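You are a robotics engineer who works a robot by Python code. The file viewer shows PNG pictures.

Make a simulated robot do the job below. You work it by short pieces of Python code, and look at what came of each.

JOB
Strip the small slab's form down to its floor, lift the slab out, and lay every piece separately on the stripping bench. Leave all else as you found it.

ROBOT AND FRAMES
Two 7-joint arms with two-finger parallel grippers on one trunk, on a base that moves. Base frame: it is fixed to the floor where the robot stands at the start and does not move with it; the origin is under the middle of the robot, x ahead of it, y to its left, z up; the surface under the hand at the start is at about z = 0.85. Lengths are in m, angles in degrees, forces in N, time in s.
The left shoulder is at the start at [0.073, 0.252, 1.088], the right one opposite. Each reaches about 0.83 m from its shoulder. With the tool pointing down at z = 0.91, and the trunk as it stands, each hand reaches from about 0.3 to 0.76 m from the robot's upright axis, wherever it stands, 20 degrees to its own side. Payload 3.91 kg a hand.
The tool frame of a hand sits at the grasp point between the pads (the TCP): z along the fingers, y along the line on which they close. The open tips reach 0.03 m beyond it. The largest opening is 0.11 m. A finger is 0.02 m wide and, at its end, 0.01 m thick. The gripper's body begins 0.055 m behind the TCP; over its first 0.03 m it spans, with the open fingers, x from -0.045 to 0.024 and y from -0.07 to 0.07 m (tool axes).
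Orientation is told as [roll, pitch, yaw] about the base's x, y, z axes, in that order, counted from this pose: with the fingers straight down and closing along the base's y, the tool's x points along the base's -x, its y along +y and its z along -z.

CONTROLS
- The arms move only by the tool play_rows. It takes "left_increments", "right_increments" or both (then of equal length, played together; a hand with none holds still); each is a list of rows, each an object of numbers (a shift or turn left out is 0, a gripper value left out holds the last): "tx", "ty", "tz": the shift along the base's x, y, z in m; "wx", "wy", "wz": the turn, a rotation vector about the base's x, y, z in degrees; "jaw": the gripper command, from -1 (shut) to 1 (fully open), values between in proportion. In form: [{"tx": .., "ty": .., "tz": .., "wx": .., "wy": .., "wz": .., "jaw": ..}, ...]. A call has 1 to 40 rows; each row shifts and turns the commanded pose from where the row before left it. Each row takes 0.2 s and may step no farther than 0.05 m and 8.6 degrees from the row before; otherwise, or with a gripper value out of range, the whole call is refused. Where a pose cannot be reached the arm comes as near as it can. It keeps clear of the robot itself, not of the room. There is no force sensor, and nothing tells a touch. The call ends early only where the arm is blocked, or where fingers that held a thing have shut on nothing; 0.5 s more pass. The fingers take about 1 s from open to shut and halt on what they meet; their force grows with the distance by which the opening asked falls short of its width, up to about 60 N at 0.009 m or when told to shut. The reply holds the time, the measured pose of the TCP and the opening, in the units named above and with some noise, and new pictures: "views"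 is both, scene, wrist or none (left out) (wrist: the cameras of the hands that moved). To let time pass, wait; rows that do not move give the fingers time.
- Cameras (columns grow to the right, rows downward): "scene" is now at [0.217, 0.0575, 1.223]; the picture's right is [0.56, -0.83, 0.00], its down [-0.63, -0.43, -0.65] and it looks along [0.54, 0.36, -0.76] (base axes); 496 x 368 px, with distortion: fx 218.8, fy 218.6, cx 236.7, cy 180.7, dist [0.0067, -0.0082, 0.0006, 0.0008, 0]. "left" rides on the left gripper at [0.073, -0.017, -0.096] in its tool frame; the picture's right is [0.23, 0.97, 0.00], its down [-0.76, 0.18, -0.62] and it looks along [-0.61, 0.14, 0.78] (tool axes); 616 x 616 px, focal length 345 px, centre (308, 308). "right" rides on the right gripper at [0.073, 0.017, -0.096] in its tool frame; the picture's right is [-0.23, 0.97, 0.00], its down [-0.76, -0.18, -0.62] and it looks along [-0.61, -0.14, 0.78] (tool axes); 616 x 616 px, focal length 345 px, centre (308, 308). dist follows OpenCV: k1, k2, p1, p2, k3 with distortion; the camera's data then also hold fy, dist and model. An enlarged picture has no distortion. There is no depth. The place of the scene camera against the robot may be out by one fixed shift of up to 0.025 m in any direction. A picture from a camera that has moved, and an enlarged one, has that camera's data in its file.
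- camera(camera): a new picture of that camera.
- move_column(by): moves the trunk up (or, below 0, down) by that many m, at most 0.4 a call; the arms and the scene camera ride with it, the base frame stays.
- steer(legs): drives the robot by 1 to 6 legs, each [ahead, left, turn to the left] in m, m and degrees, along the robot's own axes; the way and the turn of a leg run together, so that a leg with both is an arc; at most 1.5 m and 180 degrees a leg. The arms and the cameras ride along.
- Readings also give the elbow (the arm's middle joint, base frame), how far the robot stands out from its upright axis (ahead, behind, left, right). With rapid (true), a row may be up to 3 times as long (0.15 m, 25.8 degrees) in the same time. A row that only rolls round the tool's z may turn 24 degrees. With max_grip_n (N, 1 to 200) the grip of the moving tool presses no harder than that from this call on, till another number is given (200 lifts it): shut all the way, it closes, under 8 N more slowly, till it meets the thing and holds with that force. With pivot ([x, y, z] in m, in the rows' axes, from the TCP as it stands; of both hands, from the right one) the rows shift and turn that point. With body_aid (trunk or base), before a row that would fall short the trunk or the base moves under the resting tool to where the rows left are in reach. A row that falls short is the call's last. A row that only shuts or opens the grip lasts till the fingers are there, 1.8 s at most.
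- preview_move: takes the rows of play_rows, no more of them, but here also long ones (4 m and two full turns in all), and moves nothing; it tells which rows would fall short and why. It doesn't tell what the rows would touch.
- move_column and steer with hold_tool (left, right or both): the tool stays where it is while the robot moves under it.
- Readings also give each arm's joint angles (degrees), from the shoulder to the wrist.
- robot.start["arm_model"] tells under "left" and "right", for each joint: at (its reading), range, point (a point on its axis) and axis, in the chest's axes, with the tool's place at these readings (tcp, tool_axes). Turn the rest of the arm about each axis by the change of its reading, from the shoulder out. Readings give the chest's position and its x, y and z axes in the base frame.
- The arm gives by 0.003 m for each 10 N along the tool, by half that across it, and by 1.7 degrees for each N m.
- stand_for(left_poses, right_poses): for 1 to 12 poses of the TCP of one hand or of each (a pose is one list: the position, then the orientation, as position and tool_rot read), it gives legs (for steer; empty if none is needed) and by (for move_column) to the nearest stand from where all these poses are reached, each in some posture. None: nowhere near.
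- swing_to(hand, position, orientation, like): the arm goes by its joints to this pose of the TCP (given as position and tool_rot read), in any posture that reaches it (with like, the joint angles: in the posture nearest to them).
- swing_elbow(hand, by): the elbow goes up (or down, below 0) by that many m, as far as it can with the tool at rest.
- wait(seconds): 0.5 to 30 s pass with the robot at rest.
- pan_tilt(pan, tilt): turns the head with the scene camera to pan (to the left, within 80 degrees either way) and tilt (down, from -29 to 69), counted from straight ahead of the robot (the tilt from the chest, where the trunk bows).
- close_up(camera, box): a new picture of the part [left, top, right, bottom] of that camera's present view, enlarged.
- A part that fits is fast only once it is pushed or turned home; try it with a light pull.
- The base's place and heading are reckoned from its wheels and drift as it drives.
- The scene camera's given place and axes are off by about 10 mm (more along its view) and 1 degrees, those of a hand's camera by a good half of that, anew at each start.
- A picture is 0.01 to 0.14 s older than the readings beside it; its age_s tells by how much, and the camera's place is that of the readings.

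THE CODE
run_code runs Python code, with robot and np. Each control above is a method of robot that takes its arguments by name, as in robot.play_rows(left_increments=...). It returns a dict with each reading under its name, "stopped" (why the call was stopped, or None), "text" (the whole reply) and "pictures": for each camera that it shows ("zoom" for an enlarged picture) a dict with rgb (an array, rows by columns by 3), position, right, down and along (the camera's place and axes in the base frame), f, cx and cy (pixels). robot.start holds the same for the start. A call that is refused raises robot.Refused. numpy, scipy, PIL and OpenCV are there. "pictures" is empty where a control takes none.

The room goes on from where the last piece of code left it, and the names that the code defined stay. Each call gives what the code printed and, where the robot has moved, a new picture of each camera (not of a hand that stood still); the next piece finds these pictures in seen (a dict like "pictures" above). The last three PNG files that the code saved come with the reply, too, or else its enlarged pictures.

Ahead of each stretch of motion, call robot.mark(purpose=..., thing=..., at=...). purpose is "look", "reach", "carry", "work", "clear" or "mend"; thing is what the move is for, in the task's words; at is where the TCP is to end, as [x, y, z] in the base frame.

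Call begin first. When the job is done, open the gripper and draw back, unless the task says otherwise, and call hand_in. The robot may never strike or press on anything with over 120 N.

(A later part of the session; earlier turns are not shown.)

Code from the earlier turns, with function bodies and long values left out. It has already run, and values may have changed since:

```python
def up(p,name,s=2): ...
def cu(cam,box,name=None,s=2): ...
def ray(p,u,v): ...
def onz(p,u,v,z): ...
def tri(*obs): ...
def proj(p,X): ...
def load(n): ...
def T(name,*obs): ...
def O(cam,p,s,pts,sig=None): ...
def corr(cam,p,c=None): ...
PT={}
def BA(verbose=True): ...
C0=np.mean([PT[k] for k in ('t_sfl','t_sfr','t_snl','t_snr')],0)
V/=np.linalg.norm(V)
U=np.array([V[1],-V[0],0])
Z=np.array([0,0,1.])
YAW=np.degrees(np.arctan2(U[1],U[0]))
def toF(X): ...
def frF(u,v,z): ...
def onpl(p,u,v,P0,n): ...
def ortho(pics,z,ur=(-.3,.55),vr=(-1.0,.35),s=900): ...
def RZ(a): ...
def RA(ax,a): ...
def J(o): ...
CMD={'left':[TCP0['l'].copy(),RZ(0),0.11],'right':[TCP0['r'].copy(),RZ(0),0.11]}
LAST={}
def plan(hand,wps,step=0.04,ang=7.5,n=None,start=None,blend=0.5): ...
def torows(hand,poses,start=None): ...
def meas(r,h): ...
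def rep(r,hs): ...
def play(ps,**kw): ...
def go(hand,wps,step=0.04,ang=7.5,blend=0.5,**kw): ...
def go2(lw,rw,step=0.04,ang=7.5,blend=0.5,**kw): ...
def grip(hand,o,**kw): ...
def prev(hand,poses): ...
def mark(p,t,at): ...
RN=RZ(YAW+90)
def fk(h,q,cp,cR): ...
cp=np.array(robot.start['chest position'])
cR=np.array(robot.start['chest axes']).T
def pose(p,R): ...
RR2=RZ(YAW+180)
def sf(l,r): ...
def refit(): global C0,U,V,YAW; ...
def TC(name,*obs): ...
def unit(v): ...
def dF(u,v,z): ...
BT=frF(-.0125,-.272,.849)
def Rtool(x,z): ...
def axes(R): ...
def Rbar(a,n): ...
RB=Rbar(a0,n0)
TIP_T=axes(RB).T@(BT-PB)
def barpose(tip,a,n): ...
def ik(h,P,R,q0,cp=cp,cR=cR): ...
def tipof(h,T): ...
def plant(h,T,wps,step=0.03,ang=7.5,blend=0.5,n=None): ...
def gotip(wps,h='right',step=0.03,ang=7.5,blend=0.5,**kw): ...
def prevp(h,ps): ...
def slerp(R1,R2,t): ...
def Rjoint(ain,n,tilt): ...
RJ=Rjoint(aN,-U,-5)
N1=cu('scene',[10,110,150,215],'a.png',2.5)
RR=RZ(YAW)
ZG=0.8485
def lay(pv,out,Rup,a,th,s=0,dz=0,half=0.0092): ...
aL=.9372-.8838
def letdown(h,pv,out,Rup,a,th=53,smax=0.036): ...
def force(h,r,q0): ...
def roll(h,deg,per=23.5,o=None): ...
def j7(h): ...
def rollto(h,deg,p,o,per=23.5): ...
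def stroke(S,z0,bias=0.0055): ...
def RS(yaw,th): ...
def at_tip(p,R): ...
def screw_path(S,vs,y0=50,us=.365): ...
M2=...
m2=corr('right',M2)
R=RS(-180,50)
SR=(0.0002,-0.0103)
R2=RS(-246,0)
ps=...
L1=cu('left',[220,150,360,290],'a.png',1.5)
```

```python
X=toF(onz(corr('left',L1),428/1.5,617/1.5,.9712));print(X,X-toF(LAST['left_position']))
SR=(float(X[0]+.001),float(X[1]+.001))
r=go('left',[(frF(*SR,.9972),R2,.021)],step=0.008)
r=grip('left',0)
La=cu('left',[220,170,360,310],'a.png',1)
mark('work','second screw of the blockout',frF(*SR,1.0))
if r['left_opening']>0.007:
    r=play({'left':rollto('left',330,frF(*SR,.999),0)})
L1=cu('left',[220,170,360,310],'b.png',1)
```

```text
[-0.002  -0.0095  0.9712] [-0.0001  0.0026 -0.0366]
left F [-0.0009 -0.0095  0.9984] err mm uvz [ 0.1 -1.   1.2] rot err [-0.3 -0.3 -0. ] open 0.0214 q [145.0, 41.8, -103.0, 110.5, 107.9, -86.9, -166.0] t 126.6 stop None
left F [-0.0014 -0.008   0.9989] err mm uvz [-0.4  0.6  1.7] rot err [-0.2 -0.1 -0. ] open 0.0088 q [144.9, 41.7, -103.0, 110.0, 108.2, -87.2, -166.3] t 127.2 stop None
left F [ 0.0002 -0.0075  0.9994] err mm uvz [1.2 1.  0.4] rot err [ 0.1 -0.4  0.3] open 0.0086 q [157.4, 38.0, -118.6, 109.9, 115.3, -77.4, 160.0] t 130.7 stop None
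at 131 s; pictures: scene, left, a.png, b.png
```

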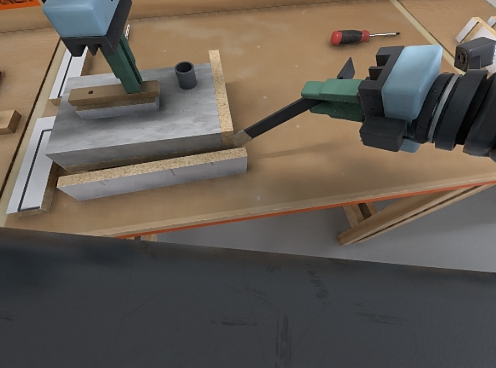

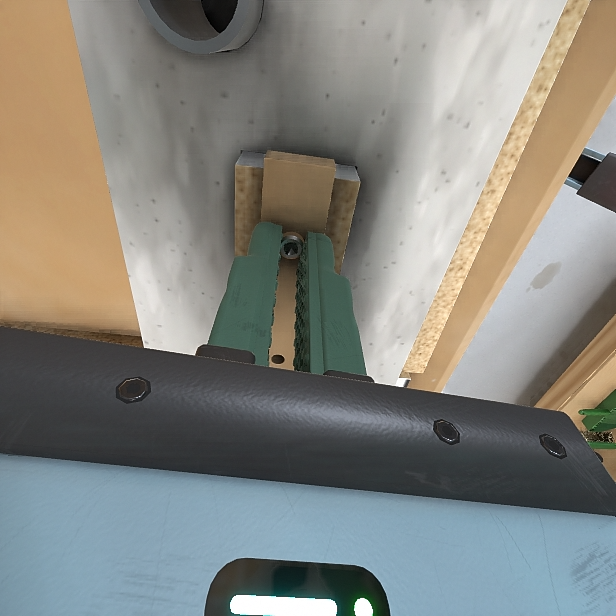

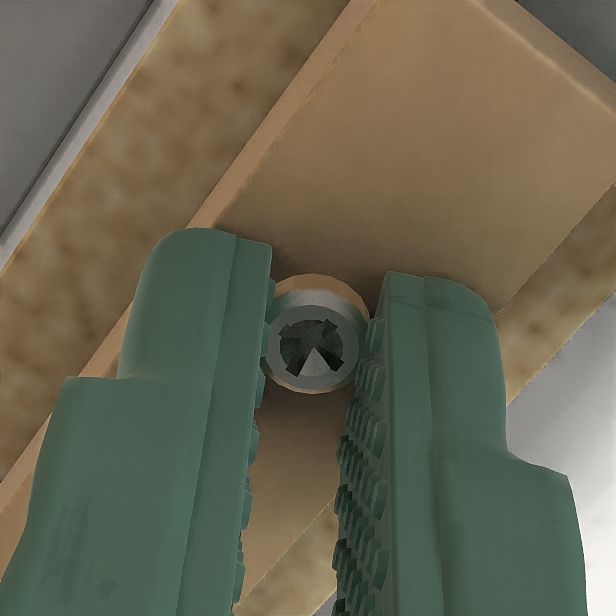

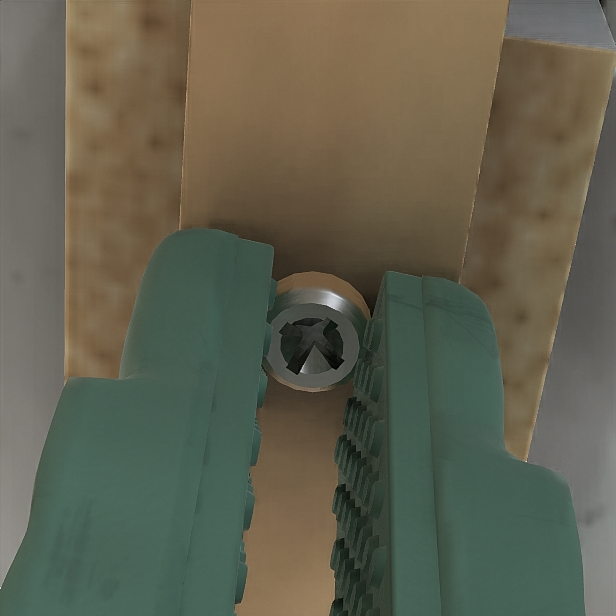

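```python
SR=(-0.0003,-0.0096);total=330
for z0,b in ((.9988,.002),(.9992,.002),(1.0,.002),(1.001,.007),(1.002,.007)):
    rise=stroke(SR,z0,b);total+=330
    if rise is None or rise>0.0045 or LAST['stopped']: break
print(total)
L1=cu('left',[220,170,360,310],'a.png',1)
```

```text
left F [-0.0004 -0.0102  0.9983] err mm uvz [-0.1 -0.6 -1.1] rot err [ 0.1  0.1 -0.3] open 0.0198 q [156.2, 38.2, -117.0, 109.7, 115.0, -78.6, 159.9] t 131.4 stop None
left F [-0.0013 -0.009   0.9996] err mm uvz [-1.   0.6  0.8] rot err [ 0.1  0.  -0.1] open 0.0198 q [133.0, 42.2, -87.3, 109.8, 102.4, -97.2, -163.8] t 135.0 stop None
left F [-0.0008 -0.0092  0.9989] err mm uvz [-0.5  0.4  0.1] rot err [ 0.2 -0.  -0.1] open 0.0094 q [133.0, 42.2, -87.4, 109.8, 102.2, -97.3, -163.9] t 135.5 stop None
left F [-0.     -0.0092  0.9997] err mm uvz [ 0.3  0.4 -1.1] rot err [-0.1 -0.4  0.3] open 0.0094 q [155.3, 38.8, -115.7, 109.9, 114.0, -79.3, 160.8] t 139.2 stop None
rise 0.0008000000000000229
left F [-0.0018 -0.0094  1.0002] err mm uvz [-1.5  0.2  0.5] rot err [-0.1 -0.2 -0.3] open 0.0201 q [155.3, 38.7, -115.5, 109.9, 114.1, -79.3, 160.5] t 139.9 stop None
left F [-0.0022 -0.0094  0.9989] err mm uvz [-1.9  0.2 -0.3] rot err [ 0.1  0.  -0.3] open 0.0201 q [132.4, 42.1, -87.1, 109.8, 102.0, -97.3, -163.8] t 143.4 stop None
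left F [ 0.0002 -0.0086  0.9992] err mm uvz [0.5 1.  0. ] rot err [ 0.1 -0.1 -0.3] open 0.0095 q [132.4, 42.1, -87.1, 109.8, 101.9, -97.3, -163.8] t 143.9 stop None
left F [ 0.0007 -0.0088  1.0006] err mm uvz [ 1.   0.8 -0.6] rot err [-0.  -0.4  0.2] open 0.0095 q [155.0, 38.9, -115.2, 110.0, 113.7, -79.6, 161.1] t 147.4 stop None
rise 0.0013999999999999568
left F [-0.0008 -0.0101  0.9998] err mm uvz [-0.5 -0.5 -0.8] rot err [-0.  -0.1  0.1] open 0.0207 q [154.9, 38.7, -115.0, 109.7, 114.2, -79.9, 160.8] t 148.0 stop None
left F [ 0.0013 -0.0101  0.9994] err mm uvz [ 1.6 -0.5 -0.6] rot err [ 0.2 -0.  -0. ] open 0.0207 q [133.0, 42.1, -87.5, 109.6, 102.3, -97.2, -163.8] t 151.6 stop None
left F [ 0.0014 -0.0102  0.9998] err mm uvz [ 1.7 -0.6 -0.2] rot err [ 0.2 -0.   0.1] open 0.0093 q [133.1, 42.1, -87.5, 109.5, 102.3, -97.2, -163.8] t 152.1 stop None
left F [-0.0005 -0.0094  1.0012] err mm uvz [-0.2  0.2 -0.8] rot err [-0.1 -0.4  0.1] open 0.0093 q [155.5, 38.7, -115.8, 109.8, 114.2, -79.2, 160.6] t 155.8 stop None
rise 0.0014000000000000679
left F [-0.0011 -0.0088  1.001 ] err mm uvz [-0.8  0.8 -0.2] rot err [-0.1 -0.4  0.1] open 0.02 q [155.5, 38.7, -115.7, 109.9, 114.3, -79.3, 160.7] t 156.5 stop None
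left F [-0.0014 -0.0088  1.001 ] err mm uvz [-1.1  0.8  0. ] rot err [ 0.1 -0.2 -0. ] open 0.02 q [132.6, 42.1, -87.1, 109.8, 102.0, -97.3, -163.5] t 160.1 stop None
left F [-0.0006 -0.0085  1.001 ] err mm uvz [-0.3  1.1  0. ] rot err [ 0.1 -0.3 -0.1] open 0.0093 q [132.6, 42.1, -87.1, 109.8, 101.9, -97.4, -163.7] t 160.6 stop None
left F [-0.0002 -0.0089  1.0013] err mm uvz [ 0.1  0.7 -6.7] rot err [ 0.1 -0.1 -0. ] open 0.0093 q [156.8, 38.1, -117.2, 109.6, 115.3, -78.6, 159.9] t 164.0 stop None
rise 0.000300000000000189
left F [-0.002  -0.0088  1.0026] err mm uvz [-1.7  0.8  1.3] rot err [ 0.1 -0.1 -0. ] open 0.0202 q [155.7, 38.6, -115.8, 109.7, 114.6, -79.5, 160.4] t 164.9 stop None
left F [-0.0009 -0.0097  1.0016] err mm uvz [-0.6 -0.1 -0.4] rot err [ 0.2 -0.1 -0.3] open 0.0202 q [132.0, 41.9, -85.9, 109.6, 101.8, -98.3, -163.6] t 168.3 stop None
left F [-0.0001 -0.0092  1.0007] err mm uvz [ 0.2  0.4 -1.3] rot err [ 0.2 -0.2 -0.3] open 0.0093 q [132.0, 41.9, -85.9, 109.6, 101.7, -98.3, -163.7] t 168.8 stop None
left F [-0.0013 -0.0089  1.0088] err mm uvz [-1.   0.7 -0.2] rot err [-0.2 -0.3 -0.1] open 0.0093 q [157.3, 38.4, -116.7, 109.5, 115.8, -79.2, 159.8] t 172.3 stop None
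rise 0.008099999999999996
1980
at 172 s; pictures: scene, left, a.png
```

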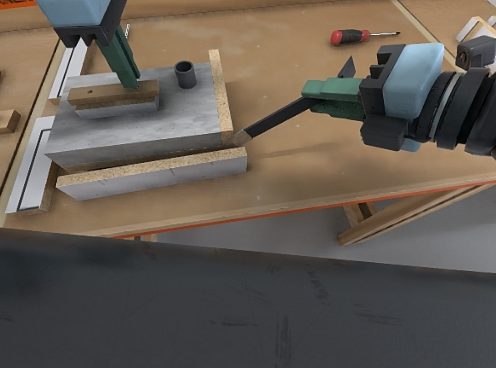

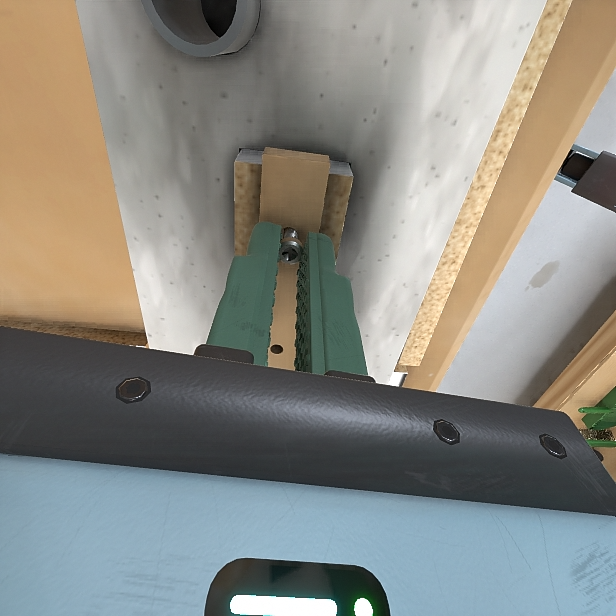

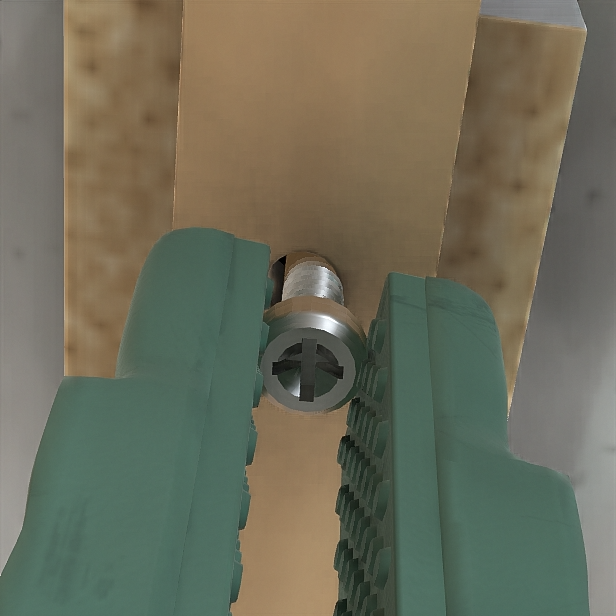

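```python
w=[(frF(*SR,1.072),RZ(YAW+55),0,.018),(frF(*SR,1.086),RZ(YAW+45),0,.018)]
for t in (.2,.4,.6,.8,1.):
    Rr=RS(45+(-180-45)*t,50*t);p=frF(SR[0]+(.365-SR[0])*t,SR[1]+(0.005-SR[1])*t,1.056-(1.056-.905)*t**2)
    w.append((at_tip(p,Rr),Rr,0))
ps=plan('left',w,ang=8.3);rr=prevp('left',ps)
if 'every row' in rr['text']:
    mark('carry','second screw of the blockout',at_tip(frF(.351,.005,.86),RS(-180,50)))
    r=play({'left':ps});print(toF(r['left_elbow']))
    M2=cu('right',[60,0,400,340],'c.png',1.5)
```

```text
35 every row is in reach
left F [0.3416 0.0038 0.9265] err mm uvz [-0.4 -1.2  2.2] rot err [-0.1  0.1  0.1] open 0.0093 q [130.0, 23.8, -119.2, 58.5, 62.5, -44.1, -109.4] t 179.8 stop None
[-0.0425  0.1869  1.1241]
at 180 s; pictures: scene, left, c.png
```

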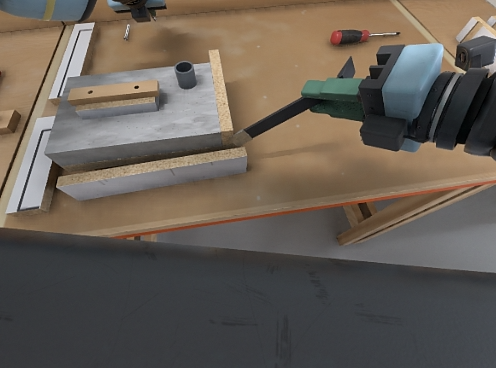

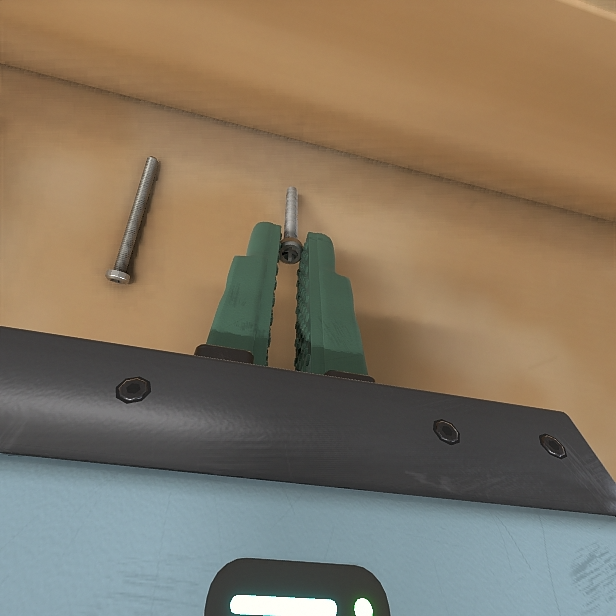

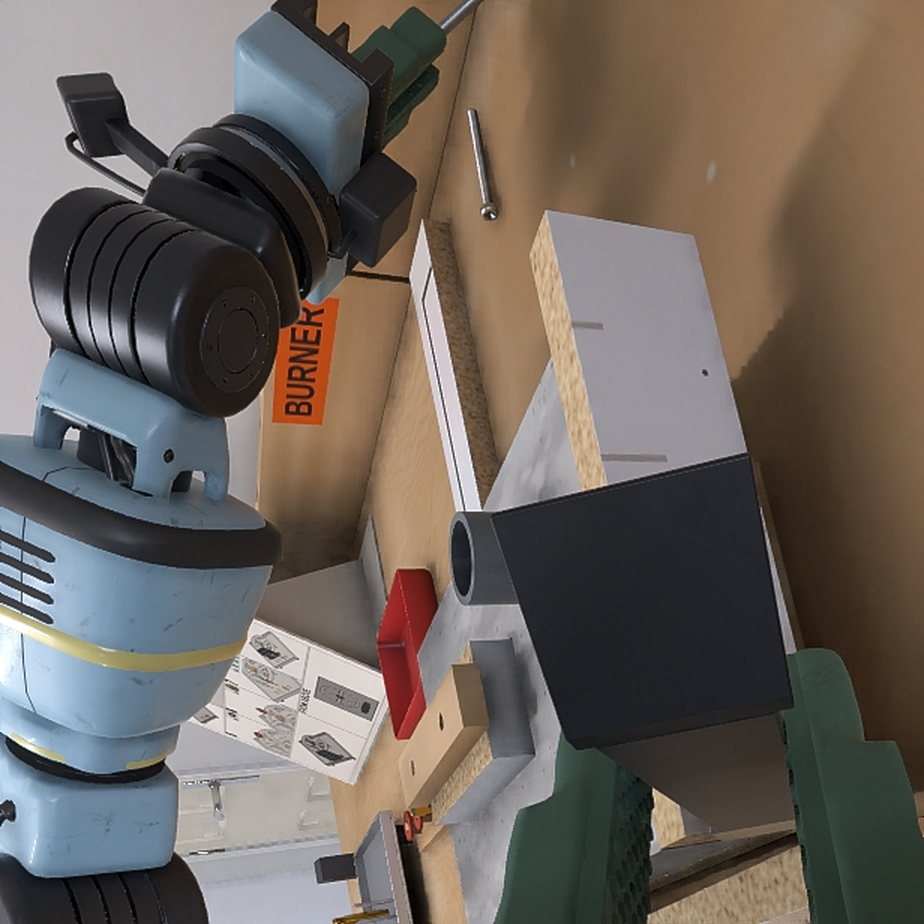

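```python
R=RS(-180,50)
r=go('left',[(at_tip(frF(.365,.005,.892),R),R,0),(at_tip(frF(.356,.005,.877),R),R,0),(at_tip(frF(.351,.005,.8595),R),R,0)],step=0.009,max_grip_n=15)
mark('clear','second screw of the blockout',CMD['left'][0])
r=grip('left',.021,max_grip_n=200)
def reach(stand,L=[],Rr=[]):
    """would these poses be in reach from stand (u,v,heading against the bench)?"""
    x,y,hd=LAST['robot x, y, heading'];Rd=RZ(hd-(YAW+stand[2]));o=frF(stand[0],stand[1],0)
    f=lambda ps:[pose(Rd.apply(p-o)+[x,y,0],Rd*R) for p,R in ps]
    kw={}
    if L:kw['left_poses']=f(L)
    if Rr:kw['right_poses']=f(Rr)
    return robot.stand_for(**kw)['text'].replace('\n',' ')
RL=RA(V,-10)*RR
tests={'Rear':([],[(frF(.107,-.14,.985),RR2),(frF(.107,-.14,.937),RR2)]),'Rlay':([],[lay(frF(.07,-.19,ZG),-V,RR2,aL,53)]),
'pipe':([],[(frF(.035,-.085,.97),RR),(frF(.035,-.085,1.03),RR)]),'block':([],[(frF(0,.02,.97),RN),(frF(0,.02,1.03),RN)]),
'blocklean':([],[(frF(0,.01,.97),RA(U,25)*RN),(frF(0,.01,1.03),RA(U,25)*RN)]),
'slab0':([(frF(0,.107,.94),RL),(frF(0,.107,.97),RL)],[(frF(0,-.082,.94),RL),(frF(0,-.082,.97),RL)]),
'slab1':([(frF(.215,.06,.886),RL),(frF(.215,.06,.96),RL)],[(frF(.215,-.129,.886),RL),(frF(.215,-.129,.96),RL)])}
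for st in ((-.41,-.03,0),(-.38,-.03,0),(-.35,-.03,0)):
    for k,(l,rr) in tests.items(): print(st,k,reach(st,l,rr))
```

```text
left F [0.3277 0.0046 0.8803] err mm uvz [-0.3 -0.4  1.5] rot err [-0.1 -0.1  0.1] open 0.0098 q [126.5, 25.0, -120.0, 62.1, 54.9, -43.1, -101.4] t 181.7 stop None
left F [0.3282 0.0044 0.8788] err mm uvz [ 0.2 -0.6  0. ] rot err [-0.1  0.1  0. ] open 0.0209 q [126.4, 24.9, -120.0, 62.0, 54.9, -43.1, -101.4] t 182.2 stop None
(-0.41, -0.03, 0) Rear legs: [] by: 0.0
(-0.41, -0.03, 0) Rlay legs: [] by: 0.0
(-0.41, -0.03, 0) pipe legs: [] by: 0.0
(-0.41, -0.03, 0) block legs: [] by: 0.0
(-0.41, -0.03, 0) blocklean legs: [] by: 0.0
(-0.41, -0.03, 0) slab0 legs: [] by: 0.0
(-0.41, -0.03, 0) slab1 legs: [[0.075, 0.0, 0.0]] by: 0.0
(-0.38, -0.03, 0) Rear legs: [] by: 0.0
(-0.38, -0.03, 0) Rlay legs: [] by: 0.0
(-0.38, -0.03, 0) pipe legs: [] by: 0.0
(-0.38, -0.03, 0) block legs: [] by: 0.0
(-0.38, -0.03, 0) blocklean legs: [] by: 0.0
(-0.38, -0.03, 0) slab0 legs: [] by: 0.0
(-0.38, -0.03, 0) slab1 legs: [] by: 0.0
(-0.35, -0.03, 0) Rear legs: [] by: 0.0
(-0.35, -0.03, 0) Rlay legs: [] by: 0.0
(-0.35, -0.03, 0) pipe legs: [] by: 0.0
(-0.35, -0.03, 0) block legs: [] by: 0.0
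(-0.35, -0.03, 0) blocklean legs: [] by: 0.0
(-0.35, -0.03, 0) slab0 legs: [] by: 0.0
(-0.35, -0.03, 0) slab1 legs: [] by: 0.0
at 182 s; pictures: scene, left
```

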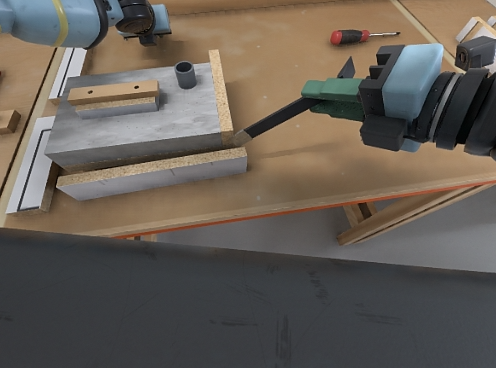

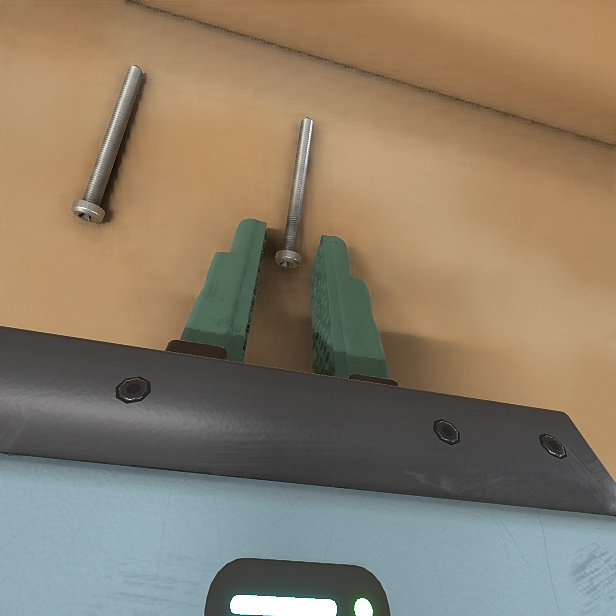

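```python
PL=np.array([.385,.25,1.06])
ps=plan('left',[(at_tip(frF(.335,.005,.90),R),R,.021),(at_tip(frF(.17,.05,1.0),RS(-185,28)),RS(-185,28),.04),(PL,RZ(-180),.07)],step=.045)
rr=prevp('left',ps);mark('clear','second screw of the blockout',PL)
r=play({'left':ps})
BT2=BT-0.008*V
ps=plant('right',TIP_T,[(frF(-.088,-.175,.93),RJ,None,.02),(BT2+.045*Z,RB),(BT2+.012*Z,RB),(BT2+.0003*Z,RB,None,.008)])
rr=prevp('right',ps)
if 'every row' in rr['text']:
    mark('carry','pry bar',ps[-1][0]);r=play({'right':ps})
    Q2=cu('scene',[280,40,450,168],'a.png',2)
N2=cu('scene',[170,110,270,185],'b.png',2.5)
```

```text
13 every row is in reach
left F [-0.0693  0.0781  1.0602] err mm uvz [-0.4 -0.1  0.2] rot err [ 0.3 -0.5 -0.1] open 0.0697 q [155.1, 57.8, -98.2, 124.8, 116.6, -97.2, -112.8] t 185.3 stop None
19 every row is in reach
right F [-0.0044 -0.428   0.8799] err mm uvz [1.8 1.5 0.6] rot err [-0.1 -0.2 -0. ] open 0.0232 q [100.9, 44.4, -67.9, 76.2, 113.3, -85.3, -78.0] t 189.4 stop None
at 189 s; pictures: scene, right, left, a.png, b.png
```

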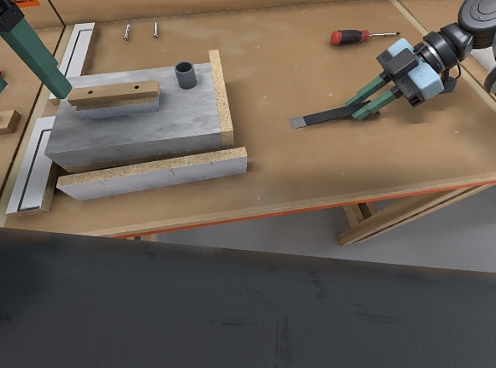

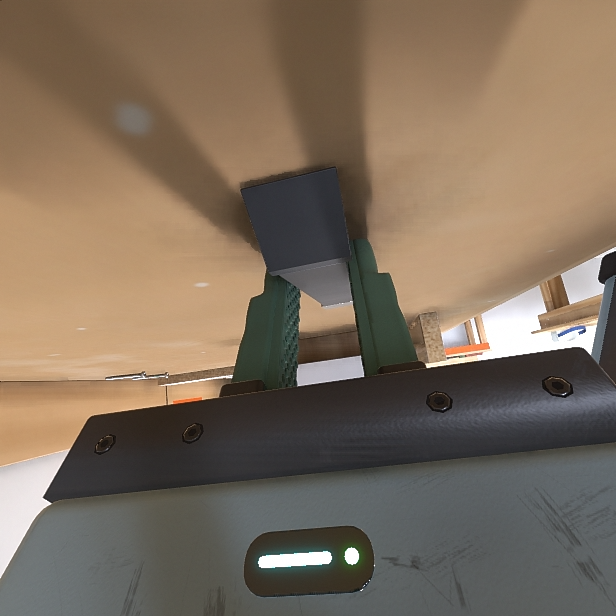

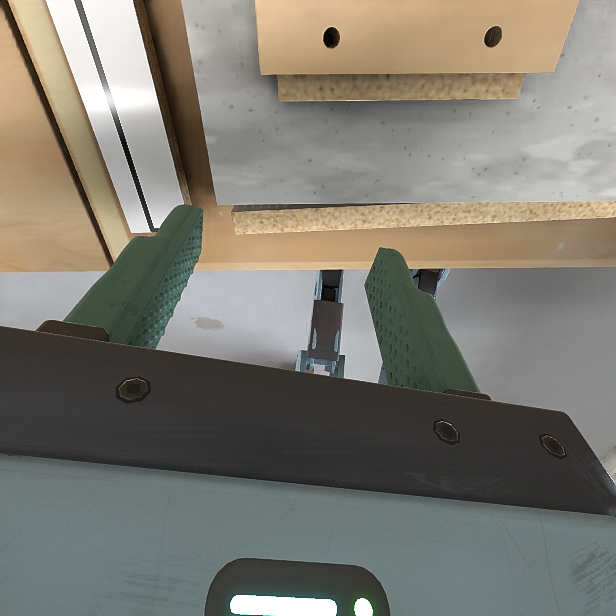

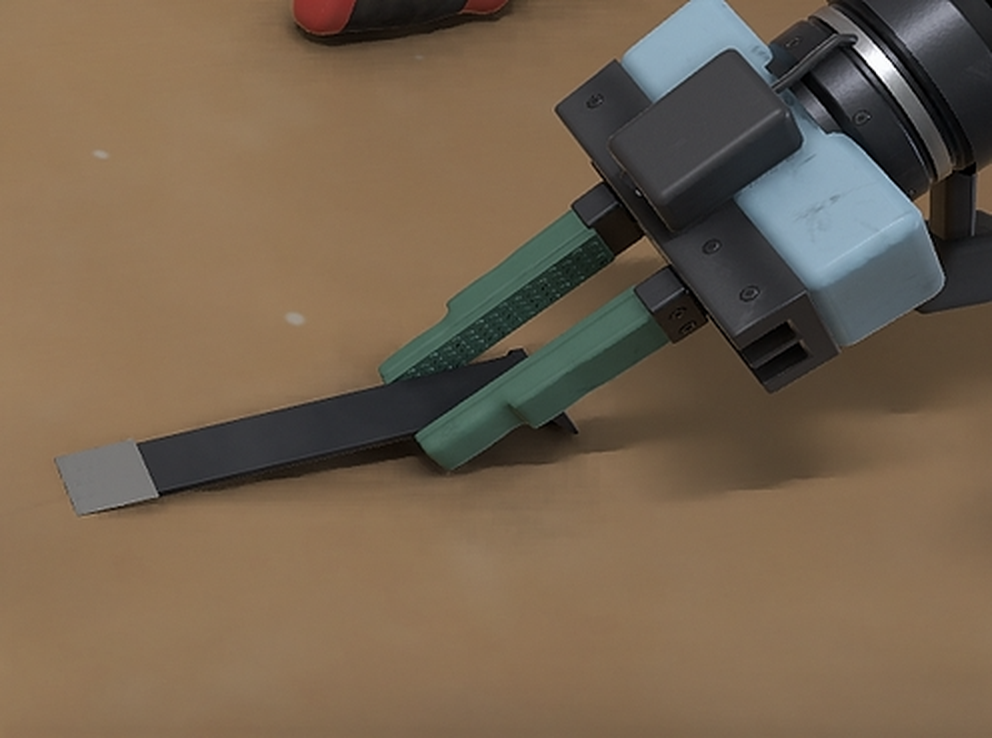

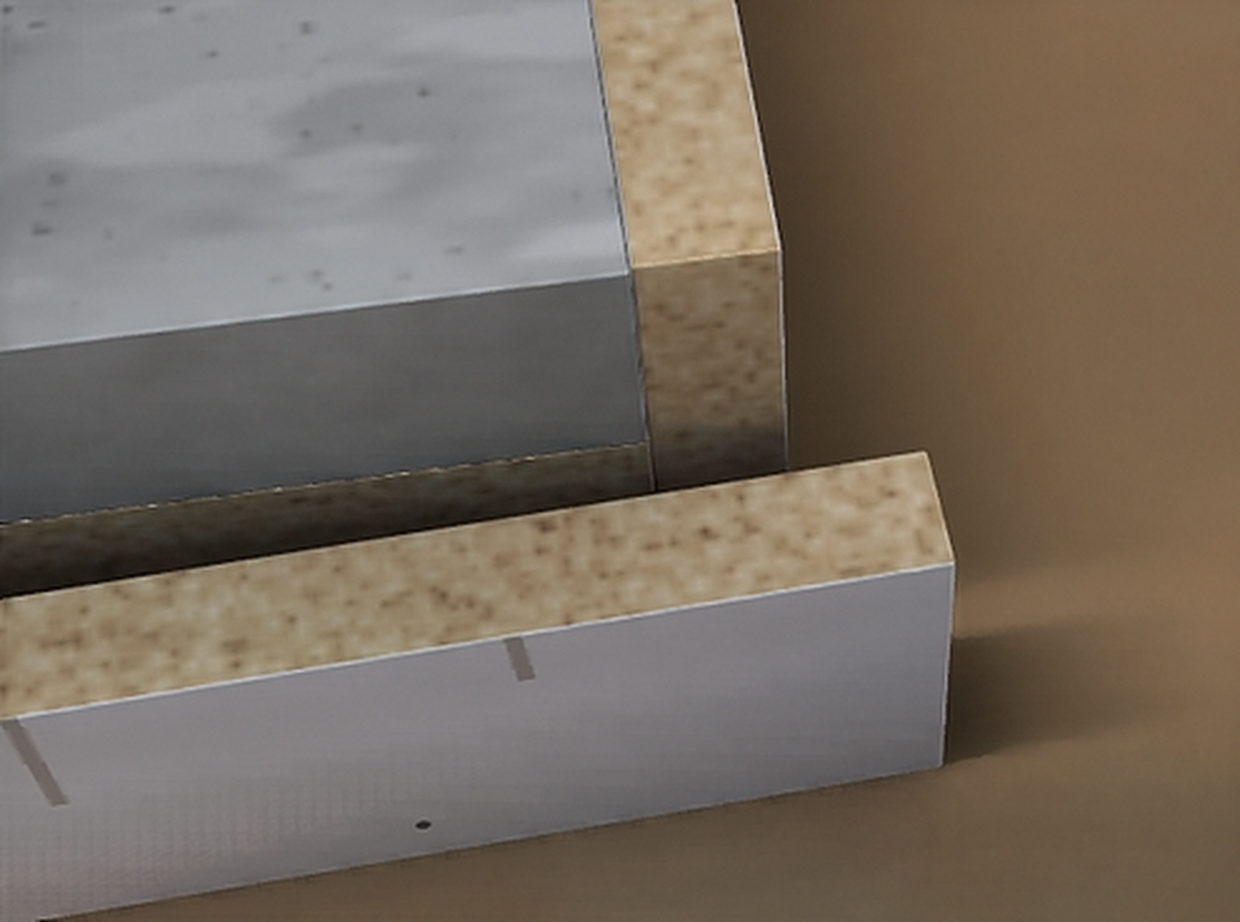

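```python
n2=corr('scene',N2);n1=corr('scene',N1);zt=ZG+.0533
rc=toF(onz(n2,779/2.5,249/2.5,.9371));print('R corner',rc,'(true about -0.0845,-0.150)')
e1=toF(onz(n2,924/2.5,451/2.5,zt));e2=toF(onz(n2,953/2.5,563/2.5,zt));e3=toF(onz(n1,440/2.5,588/2.5,zt));e4=toF(onz(n1,421/2.5,678/2.5,zt))
print(e1,e2,e3,e4,'slab corner',toF(onz(n1,313/2.5,387/2.5,.9371)))
dN=(e3+e4-e1-e2)/2;angN=np.degrees(np.arctan2(-dN[0],dN[1]));print(angN)
RN2=RZ(YAW+90+angN);uN=(e1[0]+e2[0])/2-rc[0]-.0845
mark('clear','pry bar',CMD['right'][0]);r=grip('right',.042)
ps=plan('right',[(CMD['right'][0]+.035*Z,RB,.042),(frF(uN+.004,-.225,.93),RN2,.042),(frF(uN+.001,-.195,.9025),RN2,.042,.025)])
rr=prevp('right',ps)
if 'every row' in rr['text']:
    mark('reach','near wall of the form',frF(uN,-.1615,.9018));r=play({'right':ps})
    K1=cu('right',[170,130,430,390],'a.png',1.5)
```

```text
R corner [-0.0841 -0.1501  0.9371] (true about -0.0845,-0.150)
[-0.0921 -0.1682  0.9018] [-0.1107 -0.1689  0.9018] [-0.1034  0.1283  0.9018] [-0.1216  0.1276  0.9018] slab corner [-0.0842  0.1281  0.9371]
2.1536231894636186
right F [-0.0046 -0.4298  0.8801] err mm uvz [ 1.6 -0.3  0.8] rot err [-0.1  0.1  0. ] open 0.0422 q [100.8, 44.5, -67.9, 76.1, 113.4, -85.5, -77.9] t 190.0 stop None
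11 every row is in reach
right F [-0.0994 -0.197   0.9032] err mm uvz [ 1.4 -2.   0.7] rot err [-0.   0.1 -0.1] open 0.0422 q [117.6, 18.8, -86.0, 110.2, 88.5, -93.9, -14.5] t 192.5 stop None
at 193 s; pictures: scene, right, a.png
```

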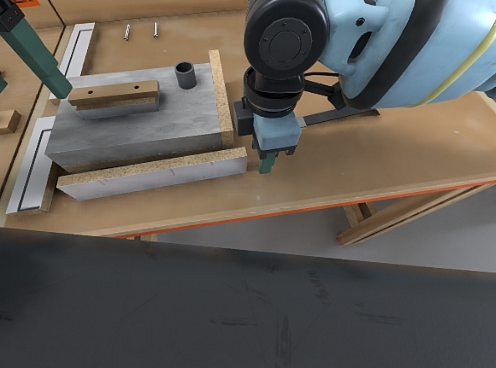

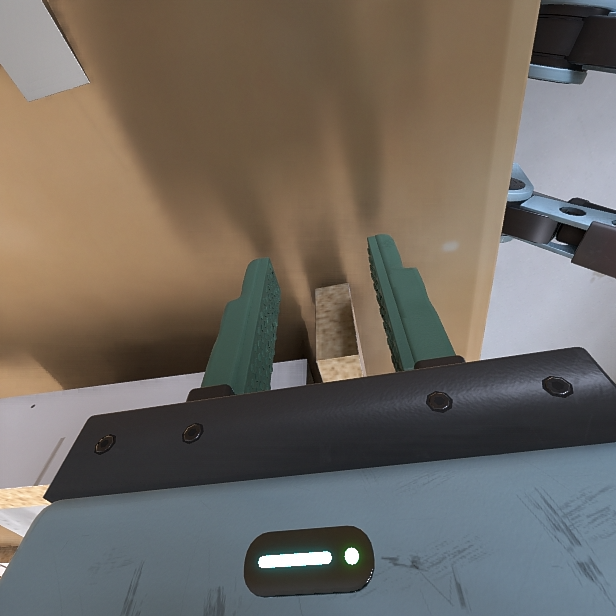

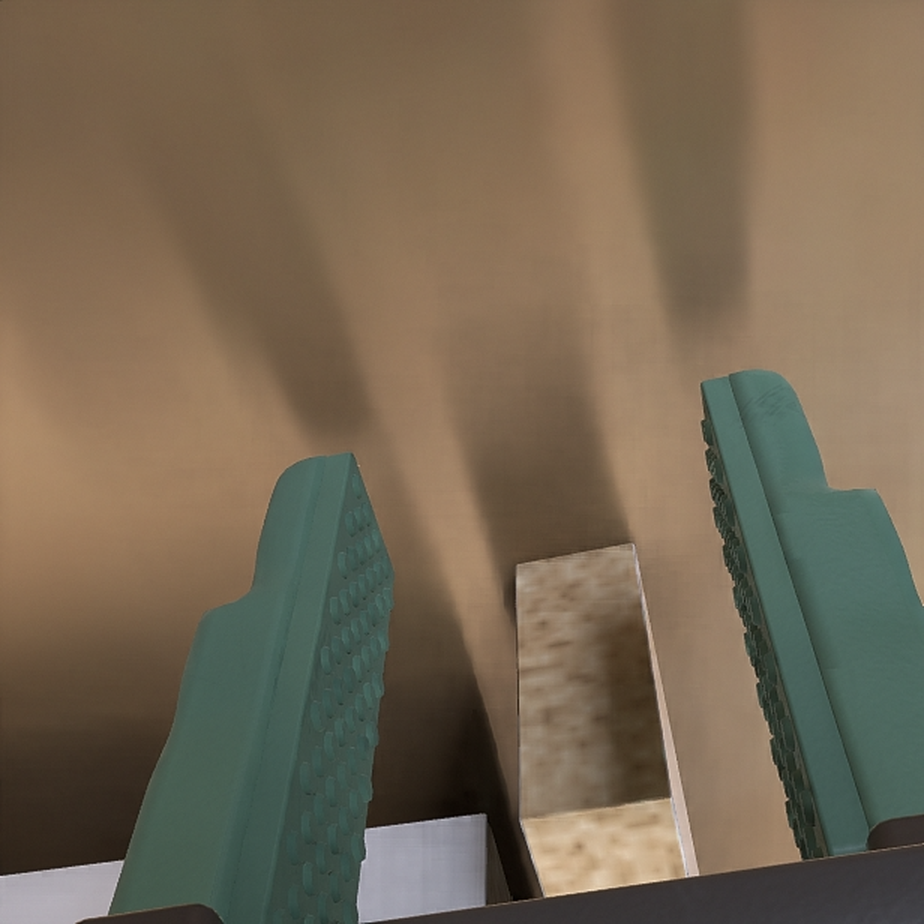

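```python
k1=corr('right',K1)
print([toF(onz(k1,u/1.5,v/1.5,z)) for u,v,z in ((517,564,ZG),(634,544,ZG),(520,819,zt),(671,798,zt),(485,813,.8838))])
r=go('right',[(frF(-.1025,-.1613,.9016),RN2,.036)],step=.02)
r=grip('right',0)
pvN=frF(-.09,-.575,ZG)
mark('carry','near wall of the form',lay(pvN,-U,RN,aL,53,dz=.001)[0])
r=go('right',[(frF(-.108,-.167,.916),RN2,0)],step=.015)
psN=plan('right',[(frF(-.125,-.44,.915),RA(V,-32)*RN,0),(*lay(pvN,-U,RN,aL,53,dz=.014),0),(*lay(pvN,-U,RN,aL,53,dz=.001),0,.008)],step=.035)
rr=prevp('right',psN+letdown('right',pvN,-U,RN,aL))
```

```text
[array([-0.0918, -0.1672,  0.8485]), array([-0.1105, -0.1676,  0.8485]), array([-0.0916, -0.1662,  0.9018]), array([-0.1106, -0.1665,  0.9018]), array([-0.0835, -0.149 ,  0.8838])]
right F [-0.1016 -0.1622  0.9012] err mm uvz [ 0.9 -0.9 -0.4] rot err [-0.   0.1 -0.1] open 0.0359 q [117.3, 13.2, -86.1, 107.4, 87.9, -93.9, -11.7] t 193.7 stop None
right F [-0.1016 -0.162   0.9013] err mm uvz [ 0.9 -0.7 -0.3] rot err [ 0.   0.  -0.1] open 0.0187 q [117.3, 13.2, -86.1, 107.4, 87.9, -93.9, -11.7] t 194.5 stop None
right F [-0.1062 -0.1672  0.916 ] err mm uvz [ 1.8 -0.2  0. ] rot err [ 0.  -0.1 -0.2] open 0.0187 q [118.8, 14.3, -85.5, 109.2, 89.6, -94.4, -10.9] t 195.9 stop None
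25 every row is in reach
at 196 s; pictures: scene, right
```

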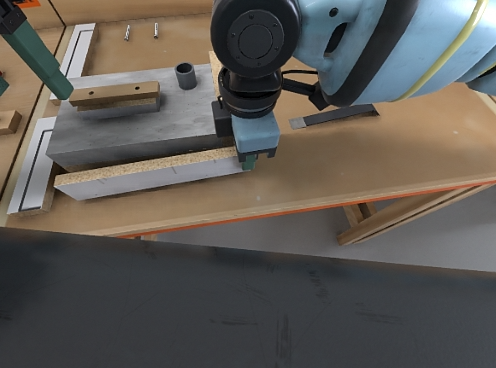

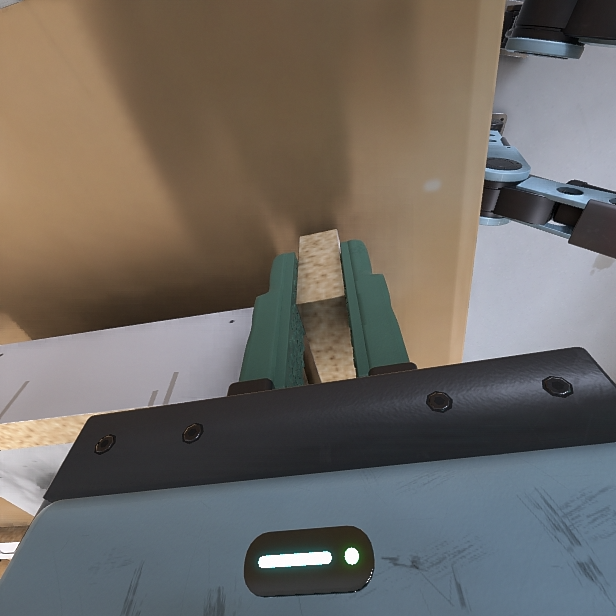

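```python
r=play({'right':psN})
if not r['stopped']:
    ps=letdown('right',pvN,-U,RN,aL)
    mark('clear','near wall of the form',ps[-1][0]);r=play({'right':ps})
print(r['right_elbow'],r['left_elbow'],r['stands out'],r['robot x, y, heading'])
```

```text
right F [-0.1246 -0.5766  0.8884] err mm uvz [ 2.5 -1.6 -0.6] rot err [ 0.1 -0.  -0.1] open 0.0187 q [102.8, 93.5, -89.9, 128.3, 42.4, -30.0, -42.5] t 199.3 stop None
right F [-0.1596 -0.5758  0.9407] err mm uvz [ 0.2 -0.8 -1.9] rot err [-0.  -0.3 -0. ] open 0.077 q [107.3, 102.2, -85.3, 134.8, 57.8, -33.8, -54.1] t 201.6 stop None
[0.0329, -0.5848, 1.0987] [0.2414, 0.5188, 1.1984] [0.507, 0.306, 0.584, 0.651] [-0.0015, 0.0013, 0.1]
at 202 s; pictures: scene, right
```

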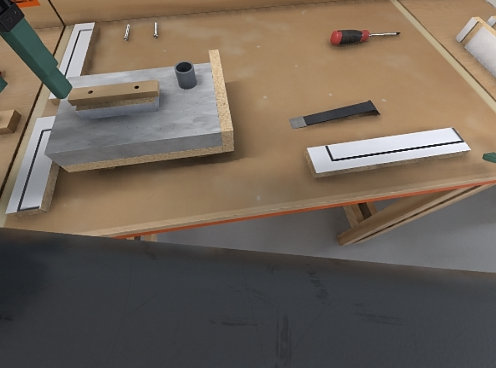

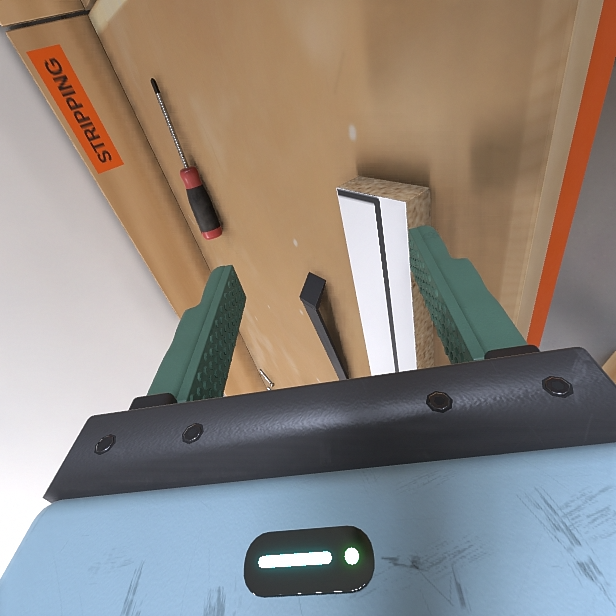

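```python
PR=np.array([.46,-.16,1.02])
ps=plan('right',[(CMD['right'][0]+dF(.02,.04,.05),slerp(CMD['right'][1],RZ(179),.2),.07),(PR,RZ(180),.05)],step=.045)
rr=prevp('right',ps)
if 'every row' in rr['text']:
    mark('reach','right wall of the form',frF(.107,-.14,.937));r=play({'right':ps})
    r=robot.steer(legs=[[.121,.058,13.7]]);LAST.update(r);print(r['text'])
    x,y,hd=r['robot x, y, heading'];print(toF([x,y,0]),hd-YAW)
```

```text
14 every row is in reach
right F [-0.0939 -0.3366  1.0182] err mm uvz [-0.   1.2 -1.8] rot err [0. 0. 0.] open 0.05 q [130.1, 38.7, -80.0, 110.0, 102.7, -102.3, -106.5] t 204.9 stop None
clock: 206.6
left_position: [0.4259, 0.4078, 1.0599]
left_tool_rot: [0.1, 0.0, -166.1]
left_opening: 0.0697
left_joint angles: [155.1, 57.9, -98.0, 124.5, 117.0, -97.2, -113.0]
left_elbow: [0.2185, 0.6333, 1.1985]
right_position: [0.598, 0.0291, 1.02]
right_tool_rot: [0.0, -0.1, -166.1]
right_opening: 0.05
right_joint angles: [130.0, 38.7, -79.9, 110.1, 102.6, -102.3, -106.5]
right_elbow: [0.5542, -0.2679, 1.1388]
trunk travel left (down, up): [-0.352, 0.163]
robot x, y, heading: [0.1139, 0.0725, 14.1]
stands out: [0.561, 0.305, 0.585, 0.504]
chest position: [0.166, 0.0862, 1.0976]
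chest axes: [[0.8346, 0.2079, -0.5102], [-0.2421, 0.9703, -0.0005], [0.4949, 0.1239, 0.8601]]
head pan, tilt: [4.9, 61.9]
[-0.3745 -0.0295  0.    ] 0.2963054212534022
at 207 s; pictures: scene, right, left
```

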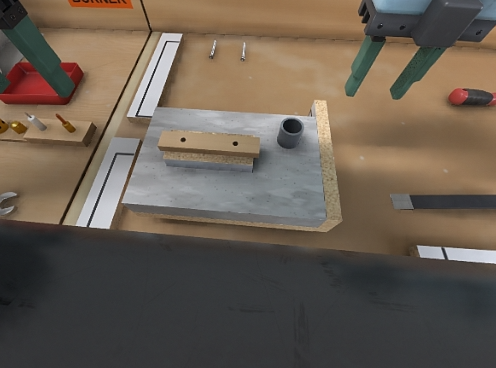

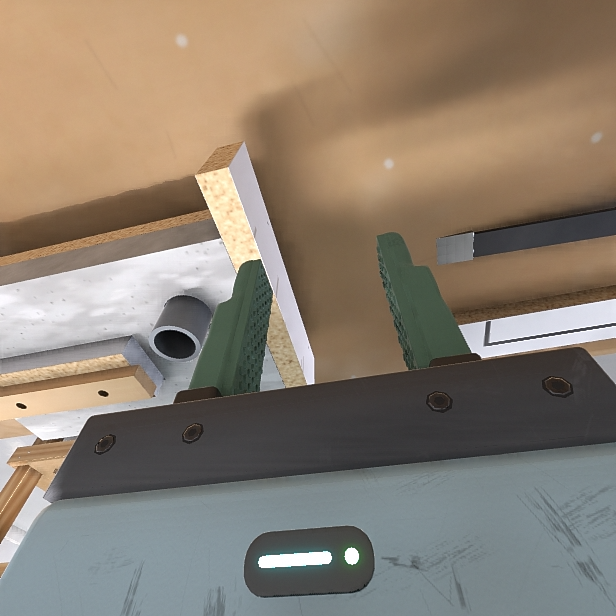

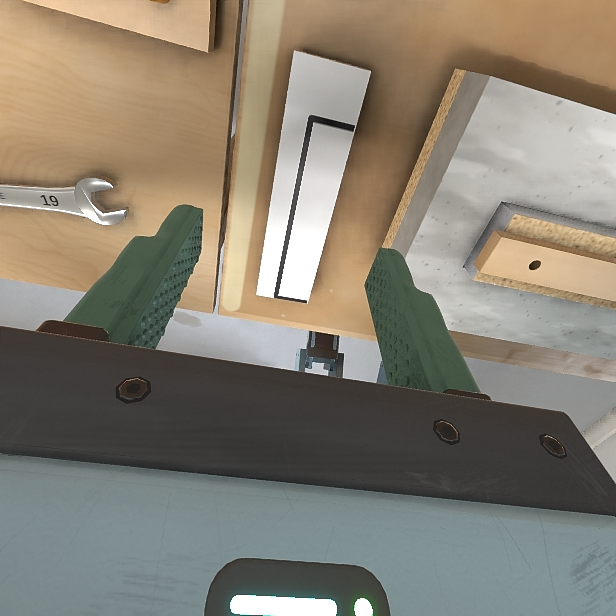

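```python
for h in ('left','right'):
    p,R=meas(LAST,h);Rd=RZ(14.0);pp=Rd.apply(CMD[h][0]-[-.0015,.0013,0])+[.1139,.0725,0];print(p-pp)
    CMD[h]=[(p+pp)/2,RZ(-166.05),CMD[h][2]]
cp=np.array(LAST['chest position']);cR=np.array(LAST['chest axes']).T
wr=corr('right',seen['right']);wl_=corr('left',seen['left']);sc=corr('scene',seen['scene'])
pairs=[(wr,229,167,'t_Rfo'),(wr,195.5,175,'t_Rfi'),(wr,388.5,163,'g_1'),(wr,181,41,'g_4'),(wr,596,138,'g_3'),(wl_,491,76,'t_sfl'),(sc,156,107,'t_sfl'),(sc,121,202.5,'t_snl'),(sc,326.5,100,'t_Rfo'),(sc,362,157.5,'g_1')]
for p,u,v,n in pairs: print(n,toF(PT[n]),(toF(onz(p,u,v,PT[n][2]))-toF(PT[n]))*1000)
W2=cu('right',[0,120,330,450],'a.png',1.5)
```

```text
[-0.0029  0.0005 -0.0001]
[-0.0027  0.0015  0.    ]
t_Rfo [ 0.1228 -0.1503  0.9372] [-0.0602  3.6379  0.    ]
t_Rfi [ 0.1224 -0.1316  0.9371] [0.3777 3.9074 0.    ]
g_1 [ 0.0761 -0.2452  0.8474] [0.5573 4.315  0.    ]
g_4 [ 0.2657 -0.2681  0.8474] [-84.9742 149.329    0.    ]
g_3 [ 0.0602 -0.3943  0.8474] [0.6756 4.471  0.    ]
t_sfl [0.0852 0.1293 0.9372] [-2.3876  1.5984  0.    ]
t_sfl [0.0852 0.1293 0.9372] [-1.2243  1.8348  0.    ]
t_snl [-0.0845  0.1294  0.9371] [-0.7006  2.7697  0.    ]
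t_Rfo [ 0.1228 -0.1503  0.9372] [1.6545 1.3736 0.    ]
g_1 [ 0.0761 -0.2452  0.8474] [1.3489 2.1    0.    ]
at 207 s; pictures: a.png
```

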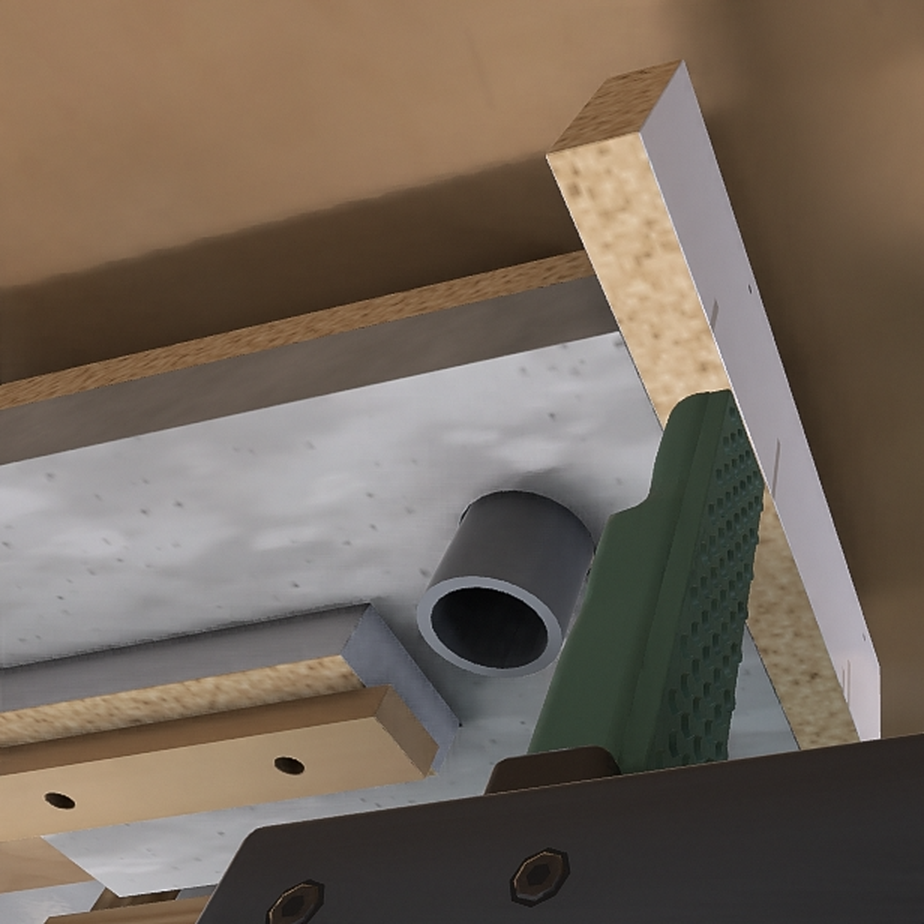

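```python
C0=C0-0.0005*U+0.0022*V;U=RZ(.45).apply(U);V=RZ(.45).apply(V);YAW+=.45
RR=RZ(YAW);RR2=RZ(YAW+180);RN=RZ(YAW+90)
w2=corr('right',W2);print(toF(onz(w2,547/1.5,154/1.5,.9371)),toF(onz(w2,640/1.5,133/1.5,.9371)),toF(onz(w2,619/1.5,331/1.5,.9371)))
mark('reach','right wall of the form',frF(.107,-.1398,.937))
ps=plan('right',[(frF(.107,-.1398,.99),RR2,.05),(frF(.107,-.1398,.937),RR2,.04,.02)],step=.03);rr=prevp('right',ps)
r=play({'right':ps})
if not r['stopped'] and r['right_position'][2]<.9405:
    r=grip('right',0);q0=r['right_joint angles'];pg=toF(r['right_position'])
    mark('work','right wall of the form',frF(.107,pg[1]-.0155,.937))
    r=go('right',[(frF(.107,pg[1]-.0155,.937),RR2,0)],step=.003);force('right',r,q0)
```

```text
[ 0.1222 -0.1308  0.9371] [ 0.1218 -0.1495  0.9371] [ 0.0843 -0.1298  0.9371]
7 every row is in reach
right F [ 0.1066 -0.1379  0.938 ] err mm uvz [-0.4  1.9  1. ] rot err [-0.3 -0.1 -0.1] open 0.0406 q [122.4, 30.5, -85.8, 105.6, 92.8, -94.7, -105.0] t 208.2 stop None
right F [ 0.1061 -0.1404  0.9374] err mm uvz [-0.9 -0.6  0.4] rot err [-0.3 -0.1 -0.2] open 0.0184 q [122.4, 30.7, -85.8, 105.7, 92.8, -94.8, -105.0] t 209.0 stop None
right F [ 0.1061 -0.1407  0.9373] err mm uvz [-0.9 15.2  0.3] rot err [ 0.   0.  -0.2] open 0.0184 q [122.2, 31.8, -85.5, 106.3, 92.8, -94.4, -105.3] t 210.7 stop None
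give [ 0.0012 -0.0046  0.0003] force if stuck uvz 6.106938971577319 -69.76839707990203 -1.9191524574912098
at 211 s; pictures: scene, right, left
```

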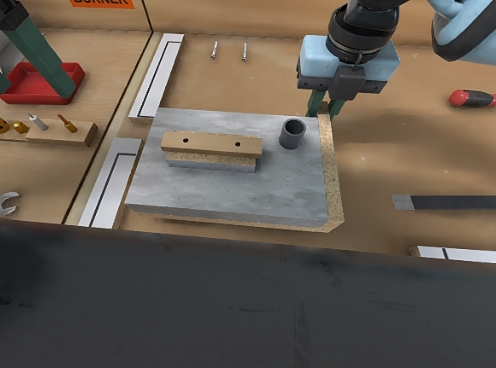

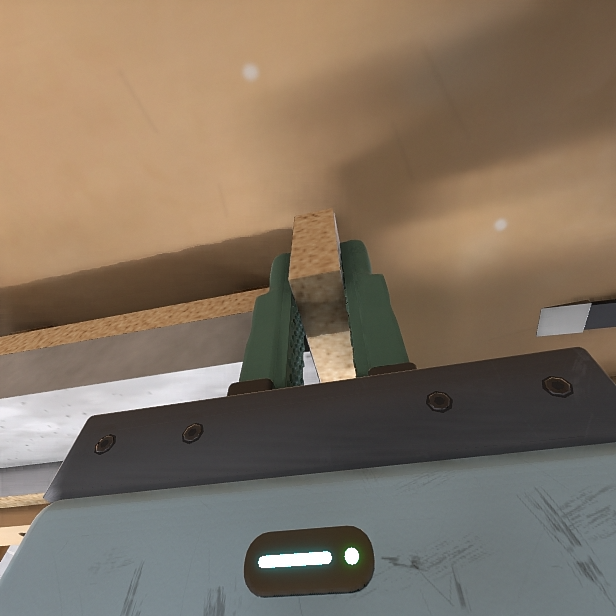

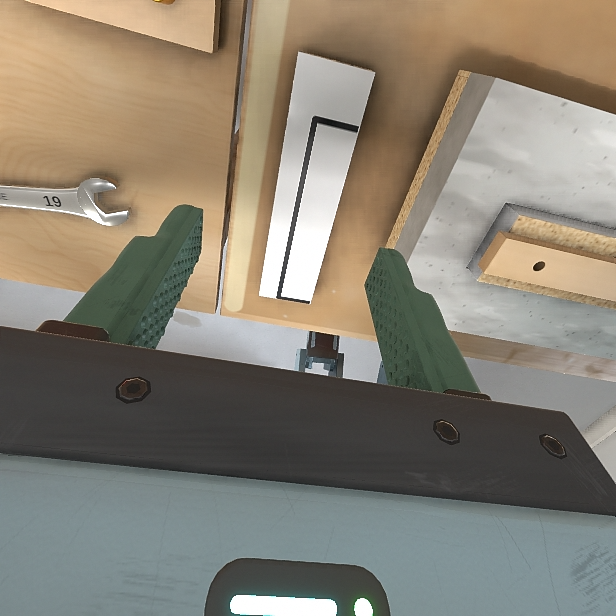

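```python
mark('work','right wall of the form',frF(.107,-.161,.937))
r=go('right',[(frF(.107,-.161,.937),RR2,0)],step=.0015);force('right',r,q0)
```

```text
right F [ 0.1046 -0.1606  0.9373] err mm uvz [-2.4  0.4  0.3] rot err [-0.  -0.4 -0.2] open 0.0184 q [121.9, 34.1, -85.3, 107.4, 92.5, -94.7, -106.8] t 212.4 stop None
give [ 0.0049 -0.0191 -0.0008] force if stuck uvz 15.31033462156111 129.0512417614067 1.7241339806157763
at 212 s; pictures: scene, right, left
```

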